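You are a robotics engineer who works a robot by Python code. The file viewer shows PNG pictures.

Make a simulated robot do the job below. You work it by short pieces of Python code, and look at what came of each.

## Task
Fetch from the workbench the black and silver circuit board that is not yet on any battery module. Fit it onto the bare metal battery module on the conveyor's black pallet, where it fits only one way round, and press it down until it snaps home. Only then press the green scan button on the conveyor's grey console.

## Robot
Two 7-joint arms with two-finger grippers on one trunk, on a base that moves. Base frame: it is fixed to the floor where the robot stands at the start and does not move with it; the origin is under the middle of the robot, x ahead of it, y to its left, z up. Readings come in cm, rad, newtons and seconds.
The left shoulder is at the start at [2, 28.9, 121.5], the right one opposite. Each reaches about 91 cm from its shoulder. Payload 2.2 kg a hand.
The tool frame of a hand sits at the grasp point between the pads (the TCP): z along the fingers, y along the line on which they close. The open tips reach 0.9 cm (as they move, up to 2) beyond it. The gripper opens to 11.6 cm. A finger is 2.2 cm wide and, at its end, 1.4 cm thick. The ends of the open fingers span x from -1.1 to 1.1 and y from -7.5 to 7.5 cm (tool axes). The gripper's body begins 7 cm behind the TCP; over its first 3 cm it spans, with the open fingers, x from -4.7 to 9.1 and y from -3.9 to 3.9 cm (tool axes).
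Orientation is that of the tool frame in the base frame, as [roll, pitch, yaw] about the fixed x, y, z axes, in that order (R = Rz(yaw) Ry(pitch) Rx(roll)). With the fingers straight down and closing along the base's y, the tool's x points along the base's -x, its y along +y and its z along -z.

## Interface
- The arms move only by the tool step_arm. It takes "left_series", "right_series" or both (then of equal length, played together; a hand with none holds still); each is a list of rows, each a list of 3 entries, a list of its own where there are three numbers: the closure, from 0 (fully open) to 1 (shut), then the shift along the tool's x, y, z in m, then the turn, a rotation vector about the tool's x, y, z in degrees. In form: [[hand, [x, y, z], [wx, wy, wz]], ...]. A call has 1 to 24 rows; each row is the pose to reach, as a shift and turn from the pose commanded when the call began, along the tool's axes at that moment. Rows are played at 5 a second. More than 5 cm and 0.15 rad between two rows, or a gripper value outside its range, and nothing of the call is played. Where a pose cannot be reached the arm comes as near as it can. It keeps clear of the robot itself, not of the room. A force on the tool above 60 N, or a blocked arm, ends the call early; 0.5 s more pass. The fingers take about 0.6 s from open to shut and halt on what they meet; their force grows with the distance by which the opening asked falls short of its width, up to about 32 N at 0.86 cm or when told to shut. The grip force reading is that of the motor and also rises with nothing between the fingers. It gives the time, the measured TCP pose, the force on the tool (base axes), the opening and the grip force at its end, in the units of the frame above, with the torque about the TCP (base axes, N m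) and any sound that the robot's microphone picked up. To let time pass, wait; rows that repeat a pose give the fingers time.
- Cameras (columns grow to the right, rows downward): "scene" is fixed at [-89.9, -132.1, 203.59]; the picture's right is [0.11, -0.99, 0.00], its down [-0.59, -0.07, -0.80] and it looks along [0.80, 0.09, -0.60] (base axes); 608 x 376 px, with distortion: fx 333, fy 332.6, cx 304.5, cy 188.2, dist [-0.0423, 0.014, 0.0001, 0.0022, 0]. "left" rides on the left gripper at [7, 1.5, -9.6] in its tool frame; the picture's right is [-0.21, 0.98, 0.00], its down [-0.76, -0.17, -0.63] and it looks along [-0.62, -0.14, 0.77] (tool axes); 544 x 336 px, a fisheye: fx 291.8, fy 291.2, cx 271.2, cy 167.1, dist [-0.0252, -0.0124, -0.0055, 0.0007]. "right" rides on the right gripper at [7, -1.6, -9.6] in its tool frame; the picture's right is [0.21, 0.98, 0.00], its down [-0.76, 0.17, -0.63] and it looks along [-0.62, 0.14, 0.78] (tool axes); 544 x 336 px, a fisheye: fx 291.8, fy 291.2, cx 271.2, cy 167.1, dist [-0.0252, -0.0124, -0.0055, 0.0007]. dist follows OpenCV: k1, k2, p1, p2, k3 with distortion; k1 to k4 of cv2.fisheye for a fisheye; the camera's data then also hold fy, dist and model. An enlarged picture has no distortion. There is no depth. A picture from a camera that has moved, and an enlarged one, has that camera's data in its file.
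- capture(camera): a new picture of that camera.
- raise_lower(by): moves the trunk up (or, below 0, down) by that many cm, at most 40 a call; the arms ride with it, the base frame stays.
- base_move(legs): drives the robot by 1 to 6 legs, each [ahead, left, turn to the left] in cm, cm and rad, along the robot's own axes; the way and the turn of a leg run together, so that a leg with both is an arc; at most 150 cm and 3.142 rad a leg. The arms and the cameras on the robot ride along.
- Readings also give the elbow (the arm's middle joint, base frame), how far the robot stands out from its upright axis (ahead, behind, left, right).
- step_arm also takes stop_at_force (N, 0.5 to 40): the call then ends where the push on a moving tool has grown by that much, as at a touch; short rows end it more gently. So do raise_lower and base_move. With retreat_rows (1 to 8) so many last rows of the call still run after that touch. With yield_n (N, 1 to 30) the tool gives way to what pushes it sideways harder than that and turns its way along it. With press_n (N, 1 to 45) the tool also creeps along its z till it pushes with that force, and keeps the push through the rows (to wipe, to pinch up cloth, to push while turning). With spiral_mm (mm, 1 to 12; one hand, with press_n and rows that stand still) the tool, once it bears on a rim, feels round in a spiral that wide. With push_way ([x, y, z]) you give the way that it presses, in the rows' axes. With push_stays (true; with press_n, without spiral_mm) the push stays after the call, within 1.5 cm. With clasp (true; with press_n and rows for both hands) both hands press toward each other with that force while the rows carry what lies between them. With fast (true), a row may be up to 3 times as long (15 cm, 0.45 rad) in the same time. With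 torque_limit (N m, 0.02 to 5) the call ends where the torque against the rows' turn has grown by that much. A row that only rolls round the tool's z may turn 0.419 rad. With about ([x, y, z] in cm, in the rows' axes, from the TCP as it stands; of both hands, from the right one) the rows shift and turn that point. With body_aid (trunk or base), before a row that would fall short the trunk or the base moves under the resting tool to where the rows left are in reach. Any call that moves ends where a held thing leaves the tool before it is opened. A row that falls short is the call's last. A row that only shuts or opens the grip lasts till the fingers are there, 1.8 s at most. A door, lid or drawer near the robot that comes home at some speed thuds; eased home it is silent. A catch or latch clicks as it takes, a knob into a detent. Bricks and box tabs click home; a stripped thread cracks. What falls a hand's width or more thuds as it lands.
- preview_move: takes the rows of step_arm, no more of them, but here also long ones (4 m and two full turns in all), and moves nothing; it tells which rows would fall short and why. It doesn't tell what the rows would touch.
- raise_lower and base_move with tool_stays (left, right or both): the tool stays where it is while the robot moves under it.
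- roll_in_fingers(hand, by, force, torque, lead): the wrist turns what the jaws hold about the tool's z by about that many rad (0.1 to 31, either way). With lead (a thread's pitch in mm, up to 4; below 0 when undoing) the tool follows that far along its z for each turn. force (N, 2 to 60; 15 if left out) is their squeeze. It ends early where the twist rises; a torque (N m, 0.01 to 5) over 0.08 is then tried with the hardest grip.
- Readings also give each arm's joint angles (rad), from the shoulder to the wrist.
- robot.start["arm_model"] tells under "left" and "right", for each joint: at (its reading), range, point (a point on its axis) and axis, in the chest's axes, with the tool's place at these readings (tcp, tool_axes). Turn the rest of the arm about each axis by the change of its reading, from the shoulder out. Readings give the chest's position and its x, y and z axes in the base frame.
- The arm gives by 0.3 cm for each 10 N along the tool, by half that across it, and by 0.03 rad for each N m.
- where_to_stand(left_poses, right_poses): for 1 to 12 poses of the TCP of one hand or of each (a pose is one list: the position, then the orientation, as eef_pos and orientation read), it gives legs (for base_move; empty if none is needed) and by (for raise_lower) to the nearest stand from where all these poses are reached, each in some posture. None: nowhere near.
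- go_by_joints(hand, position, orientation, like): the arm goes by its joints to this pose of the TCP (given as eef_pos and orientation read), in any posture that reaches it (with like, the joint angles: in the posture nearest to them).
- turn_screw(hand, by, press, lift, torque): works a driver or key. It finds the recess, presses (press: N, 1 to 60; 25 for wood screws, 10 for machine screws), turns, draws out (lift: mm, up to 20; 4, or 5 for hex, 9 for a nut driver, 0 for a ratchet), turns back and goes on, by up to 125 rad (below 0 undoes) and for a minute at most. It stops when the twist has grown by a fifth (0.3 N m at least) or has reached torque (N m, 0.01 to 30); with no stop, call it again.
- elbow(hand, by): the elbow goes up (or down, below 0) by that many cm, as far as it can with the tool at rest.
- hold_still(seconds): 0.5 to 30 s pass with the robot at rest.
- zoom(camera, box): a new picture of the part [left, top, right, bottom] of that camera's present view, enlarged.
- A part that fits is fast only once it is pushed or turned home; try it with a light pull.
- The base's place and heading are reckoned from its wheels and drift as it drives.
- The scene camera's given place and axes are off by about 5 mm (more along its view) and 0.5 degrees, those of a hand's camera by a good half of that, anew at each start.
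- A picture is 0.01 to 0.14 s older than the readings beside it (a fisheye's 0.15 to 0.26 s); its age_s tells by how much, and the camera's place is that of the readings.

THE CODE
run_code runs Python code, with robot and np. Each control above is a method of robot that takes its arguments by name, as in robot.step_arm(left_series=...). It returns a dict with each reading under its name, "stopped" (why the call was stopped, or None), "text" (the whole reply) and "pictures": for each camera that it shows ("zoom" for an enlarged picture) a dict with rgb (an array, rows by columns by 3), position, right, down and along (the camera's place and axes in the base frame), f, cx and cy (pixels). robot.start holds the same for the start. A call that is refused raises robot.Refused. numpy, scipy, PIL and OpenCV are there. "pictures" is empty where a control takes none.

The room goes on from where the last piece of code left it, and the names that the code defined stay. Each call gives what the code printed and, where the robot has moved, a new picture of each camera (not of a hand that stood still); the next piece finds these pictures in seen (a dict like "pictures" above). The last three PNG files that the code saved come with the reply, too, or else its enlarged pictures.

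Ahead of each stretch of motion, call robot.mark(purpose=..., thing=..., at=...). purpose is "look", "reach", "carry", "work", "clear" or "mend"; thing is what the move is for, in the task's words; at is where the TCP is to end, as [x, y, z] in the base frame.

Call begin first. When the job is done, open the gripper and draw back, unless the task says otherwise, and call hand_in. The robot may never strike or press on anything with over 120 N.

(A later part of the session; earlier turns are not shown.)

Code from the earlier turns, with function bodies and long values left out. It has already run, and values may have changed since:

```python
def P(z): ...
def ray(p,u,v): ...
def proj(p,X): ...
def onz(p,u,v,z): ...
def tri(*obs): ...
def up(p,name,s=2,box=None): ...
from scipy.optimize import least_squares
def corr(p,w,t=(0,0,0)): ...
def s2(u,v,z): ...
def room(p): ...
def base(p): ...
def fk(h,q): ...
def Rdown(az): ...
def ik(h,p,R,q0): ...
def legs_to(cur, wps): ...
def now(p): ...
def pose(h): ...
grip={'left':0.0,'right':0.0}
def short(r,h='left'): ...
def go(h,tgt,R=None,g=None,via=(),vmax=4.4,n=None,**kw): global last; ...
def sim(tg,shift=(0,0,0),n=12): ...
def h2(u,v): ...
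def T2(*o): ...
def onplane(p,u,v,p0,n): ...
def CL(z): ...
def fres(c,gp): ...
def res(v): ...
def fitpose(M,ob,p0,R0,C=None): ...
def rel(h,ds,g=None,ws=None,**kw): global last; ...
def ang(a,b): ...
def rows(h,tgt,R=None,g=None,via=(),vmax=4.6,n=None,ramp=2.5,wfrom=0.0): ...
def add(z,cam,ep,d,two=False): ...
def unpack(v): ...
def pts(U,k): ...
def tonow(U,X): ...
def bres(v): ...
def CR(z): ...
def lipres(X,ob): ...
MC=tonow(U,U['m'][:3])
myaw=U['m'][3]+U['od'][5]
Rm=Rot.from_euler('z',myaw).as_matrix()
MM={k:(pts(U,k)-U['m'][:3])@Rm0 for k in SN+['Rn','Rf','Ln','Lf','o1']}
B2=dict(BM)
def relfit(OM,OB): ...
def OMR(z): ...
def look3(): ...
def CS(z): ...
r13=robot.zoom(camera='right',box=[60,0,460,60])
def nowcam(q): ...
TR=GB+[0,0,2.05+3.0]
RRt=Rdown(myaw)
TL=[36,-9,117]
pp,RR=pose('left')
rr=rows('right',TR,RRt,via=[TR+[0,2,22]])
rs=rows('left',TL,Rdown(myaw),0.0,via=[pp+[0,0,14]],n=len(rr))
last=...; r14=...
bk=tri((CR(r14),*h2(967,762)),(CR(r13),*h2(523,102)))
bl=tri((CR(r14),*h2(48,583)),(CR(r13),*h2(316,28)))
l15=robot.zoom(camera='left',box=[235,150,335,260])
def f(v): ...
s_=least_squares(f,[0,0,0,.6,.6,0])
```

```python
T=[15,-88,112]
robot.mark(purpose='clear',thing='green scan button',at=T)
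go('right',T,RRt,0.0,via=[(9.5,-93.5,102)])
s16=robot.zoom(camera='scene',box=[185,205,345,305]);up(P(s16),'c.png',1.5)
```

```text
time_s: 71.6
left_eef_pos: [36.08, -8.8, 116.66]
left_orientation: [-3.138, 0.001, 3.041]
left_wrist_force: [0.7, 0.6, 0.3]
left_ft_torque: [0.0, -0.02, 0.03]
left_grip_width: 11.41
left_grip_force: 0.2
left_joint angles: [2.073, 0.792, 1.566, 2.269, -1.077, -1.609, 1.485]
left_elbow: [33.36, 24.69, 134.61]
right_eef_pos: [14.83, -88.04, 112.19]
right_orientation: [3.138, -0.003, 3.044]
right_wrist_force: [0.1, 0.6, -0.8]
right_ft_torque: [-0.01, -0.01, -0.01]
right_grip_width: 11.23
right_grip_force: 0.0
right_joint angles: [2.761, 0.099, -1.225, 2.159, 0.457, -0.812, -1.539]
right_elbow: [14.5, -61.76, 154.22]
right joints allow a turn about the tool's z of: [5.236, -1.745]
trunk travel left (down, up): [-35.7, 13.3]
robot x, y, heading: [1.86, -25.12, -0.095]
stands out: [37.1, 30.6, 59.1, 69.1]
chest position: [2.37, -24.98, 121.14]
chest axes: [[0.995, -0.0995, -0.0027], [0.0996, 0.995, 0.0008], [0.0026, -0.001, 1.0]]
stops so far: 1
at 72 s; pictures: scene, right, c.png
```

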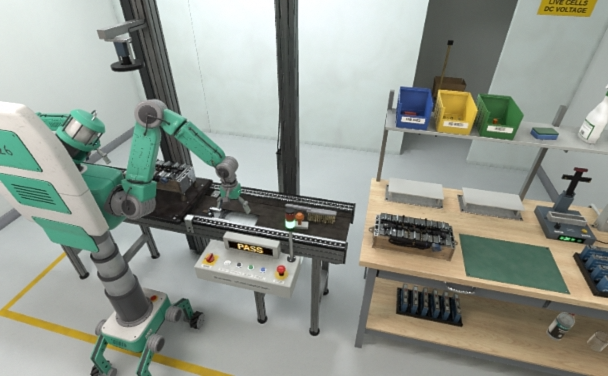

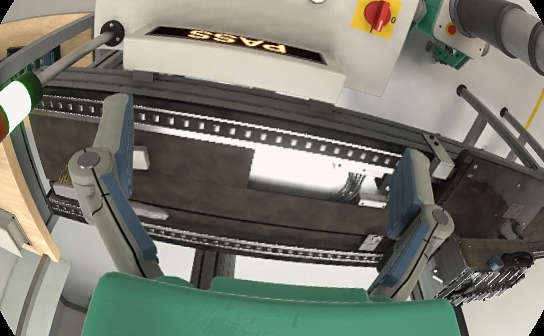

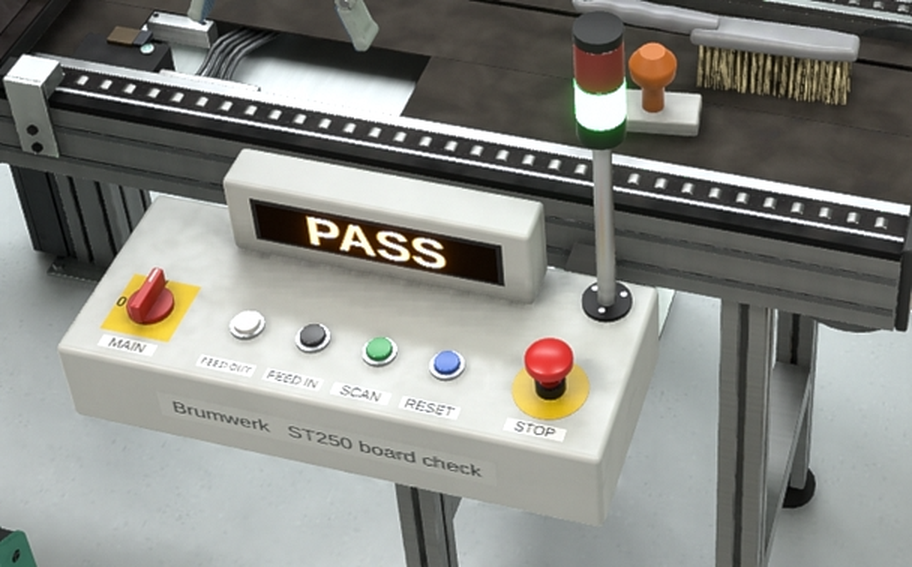

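Request:
hand_in()

```text
Handed in.
```

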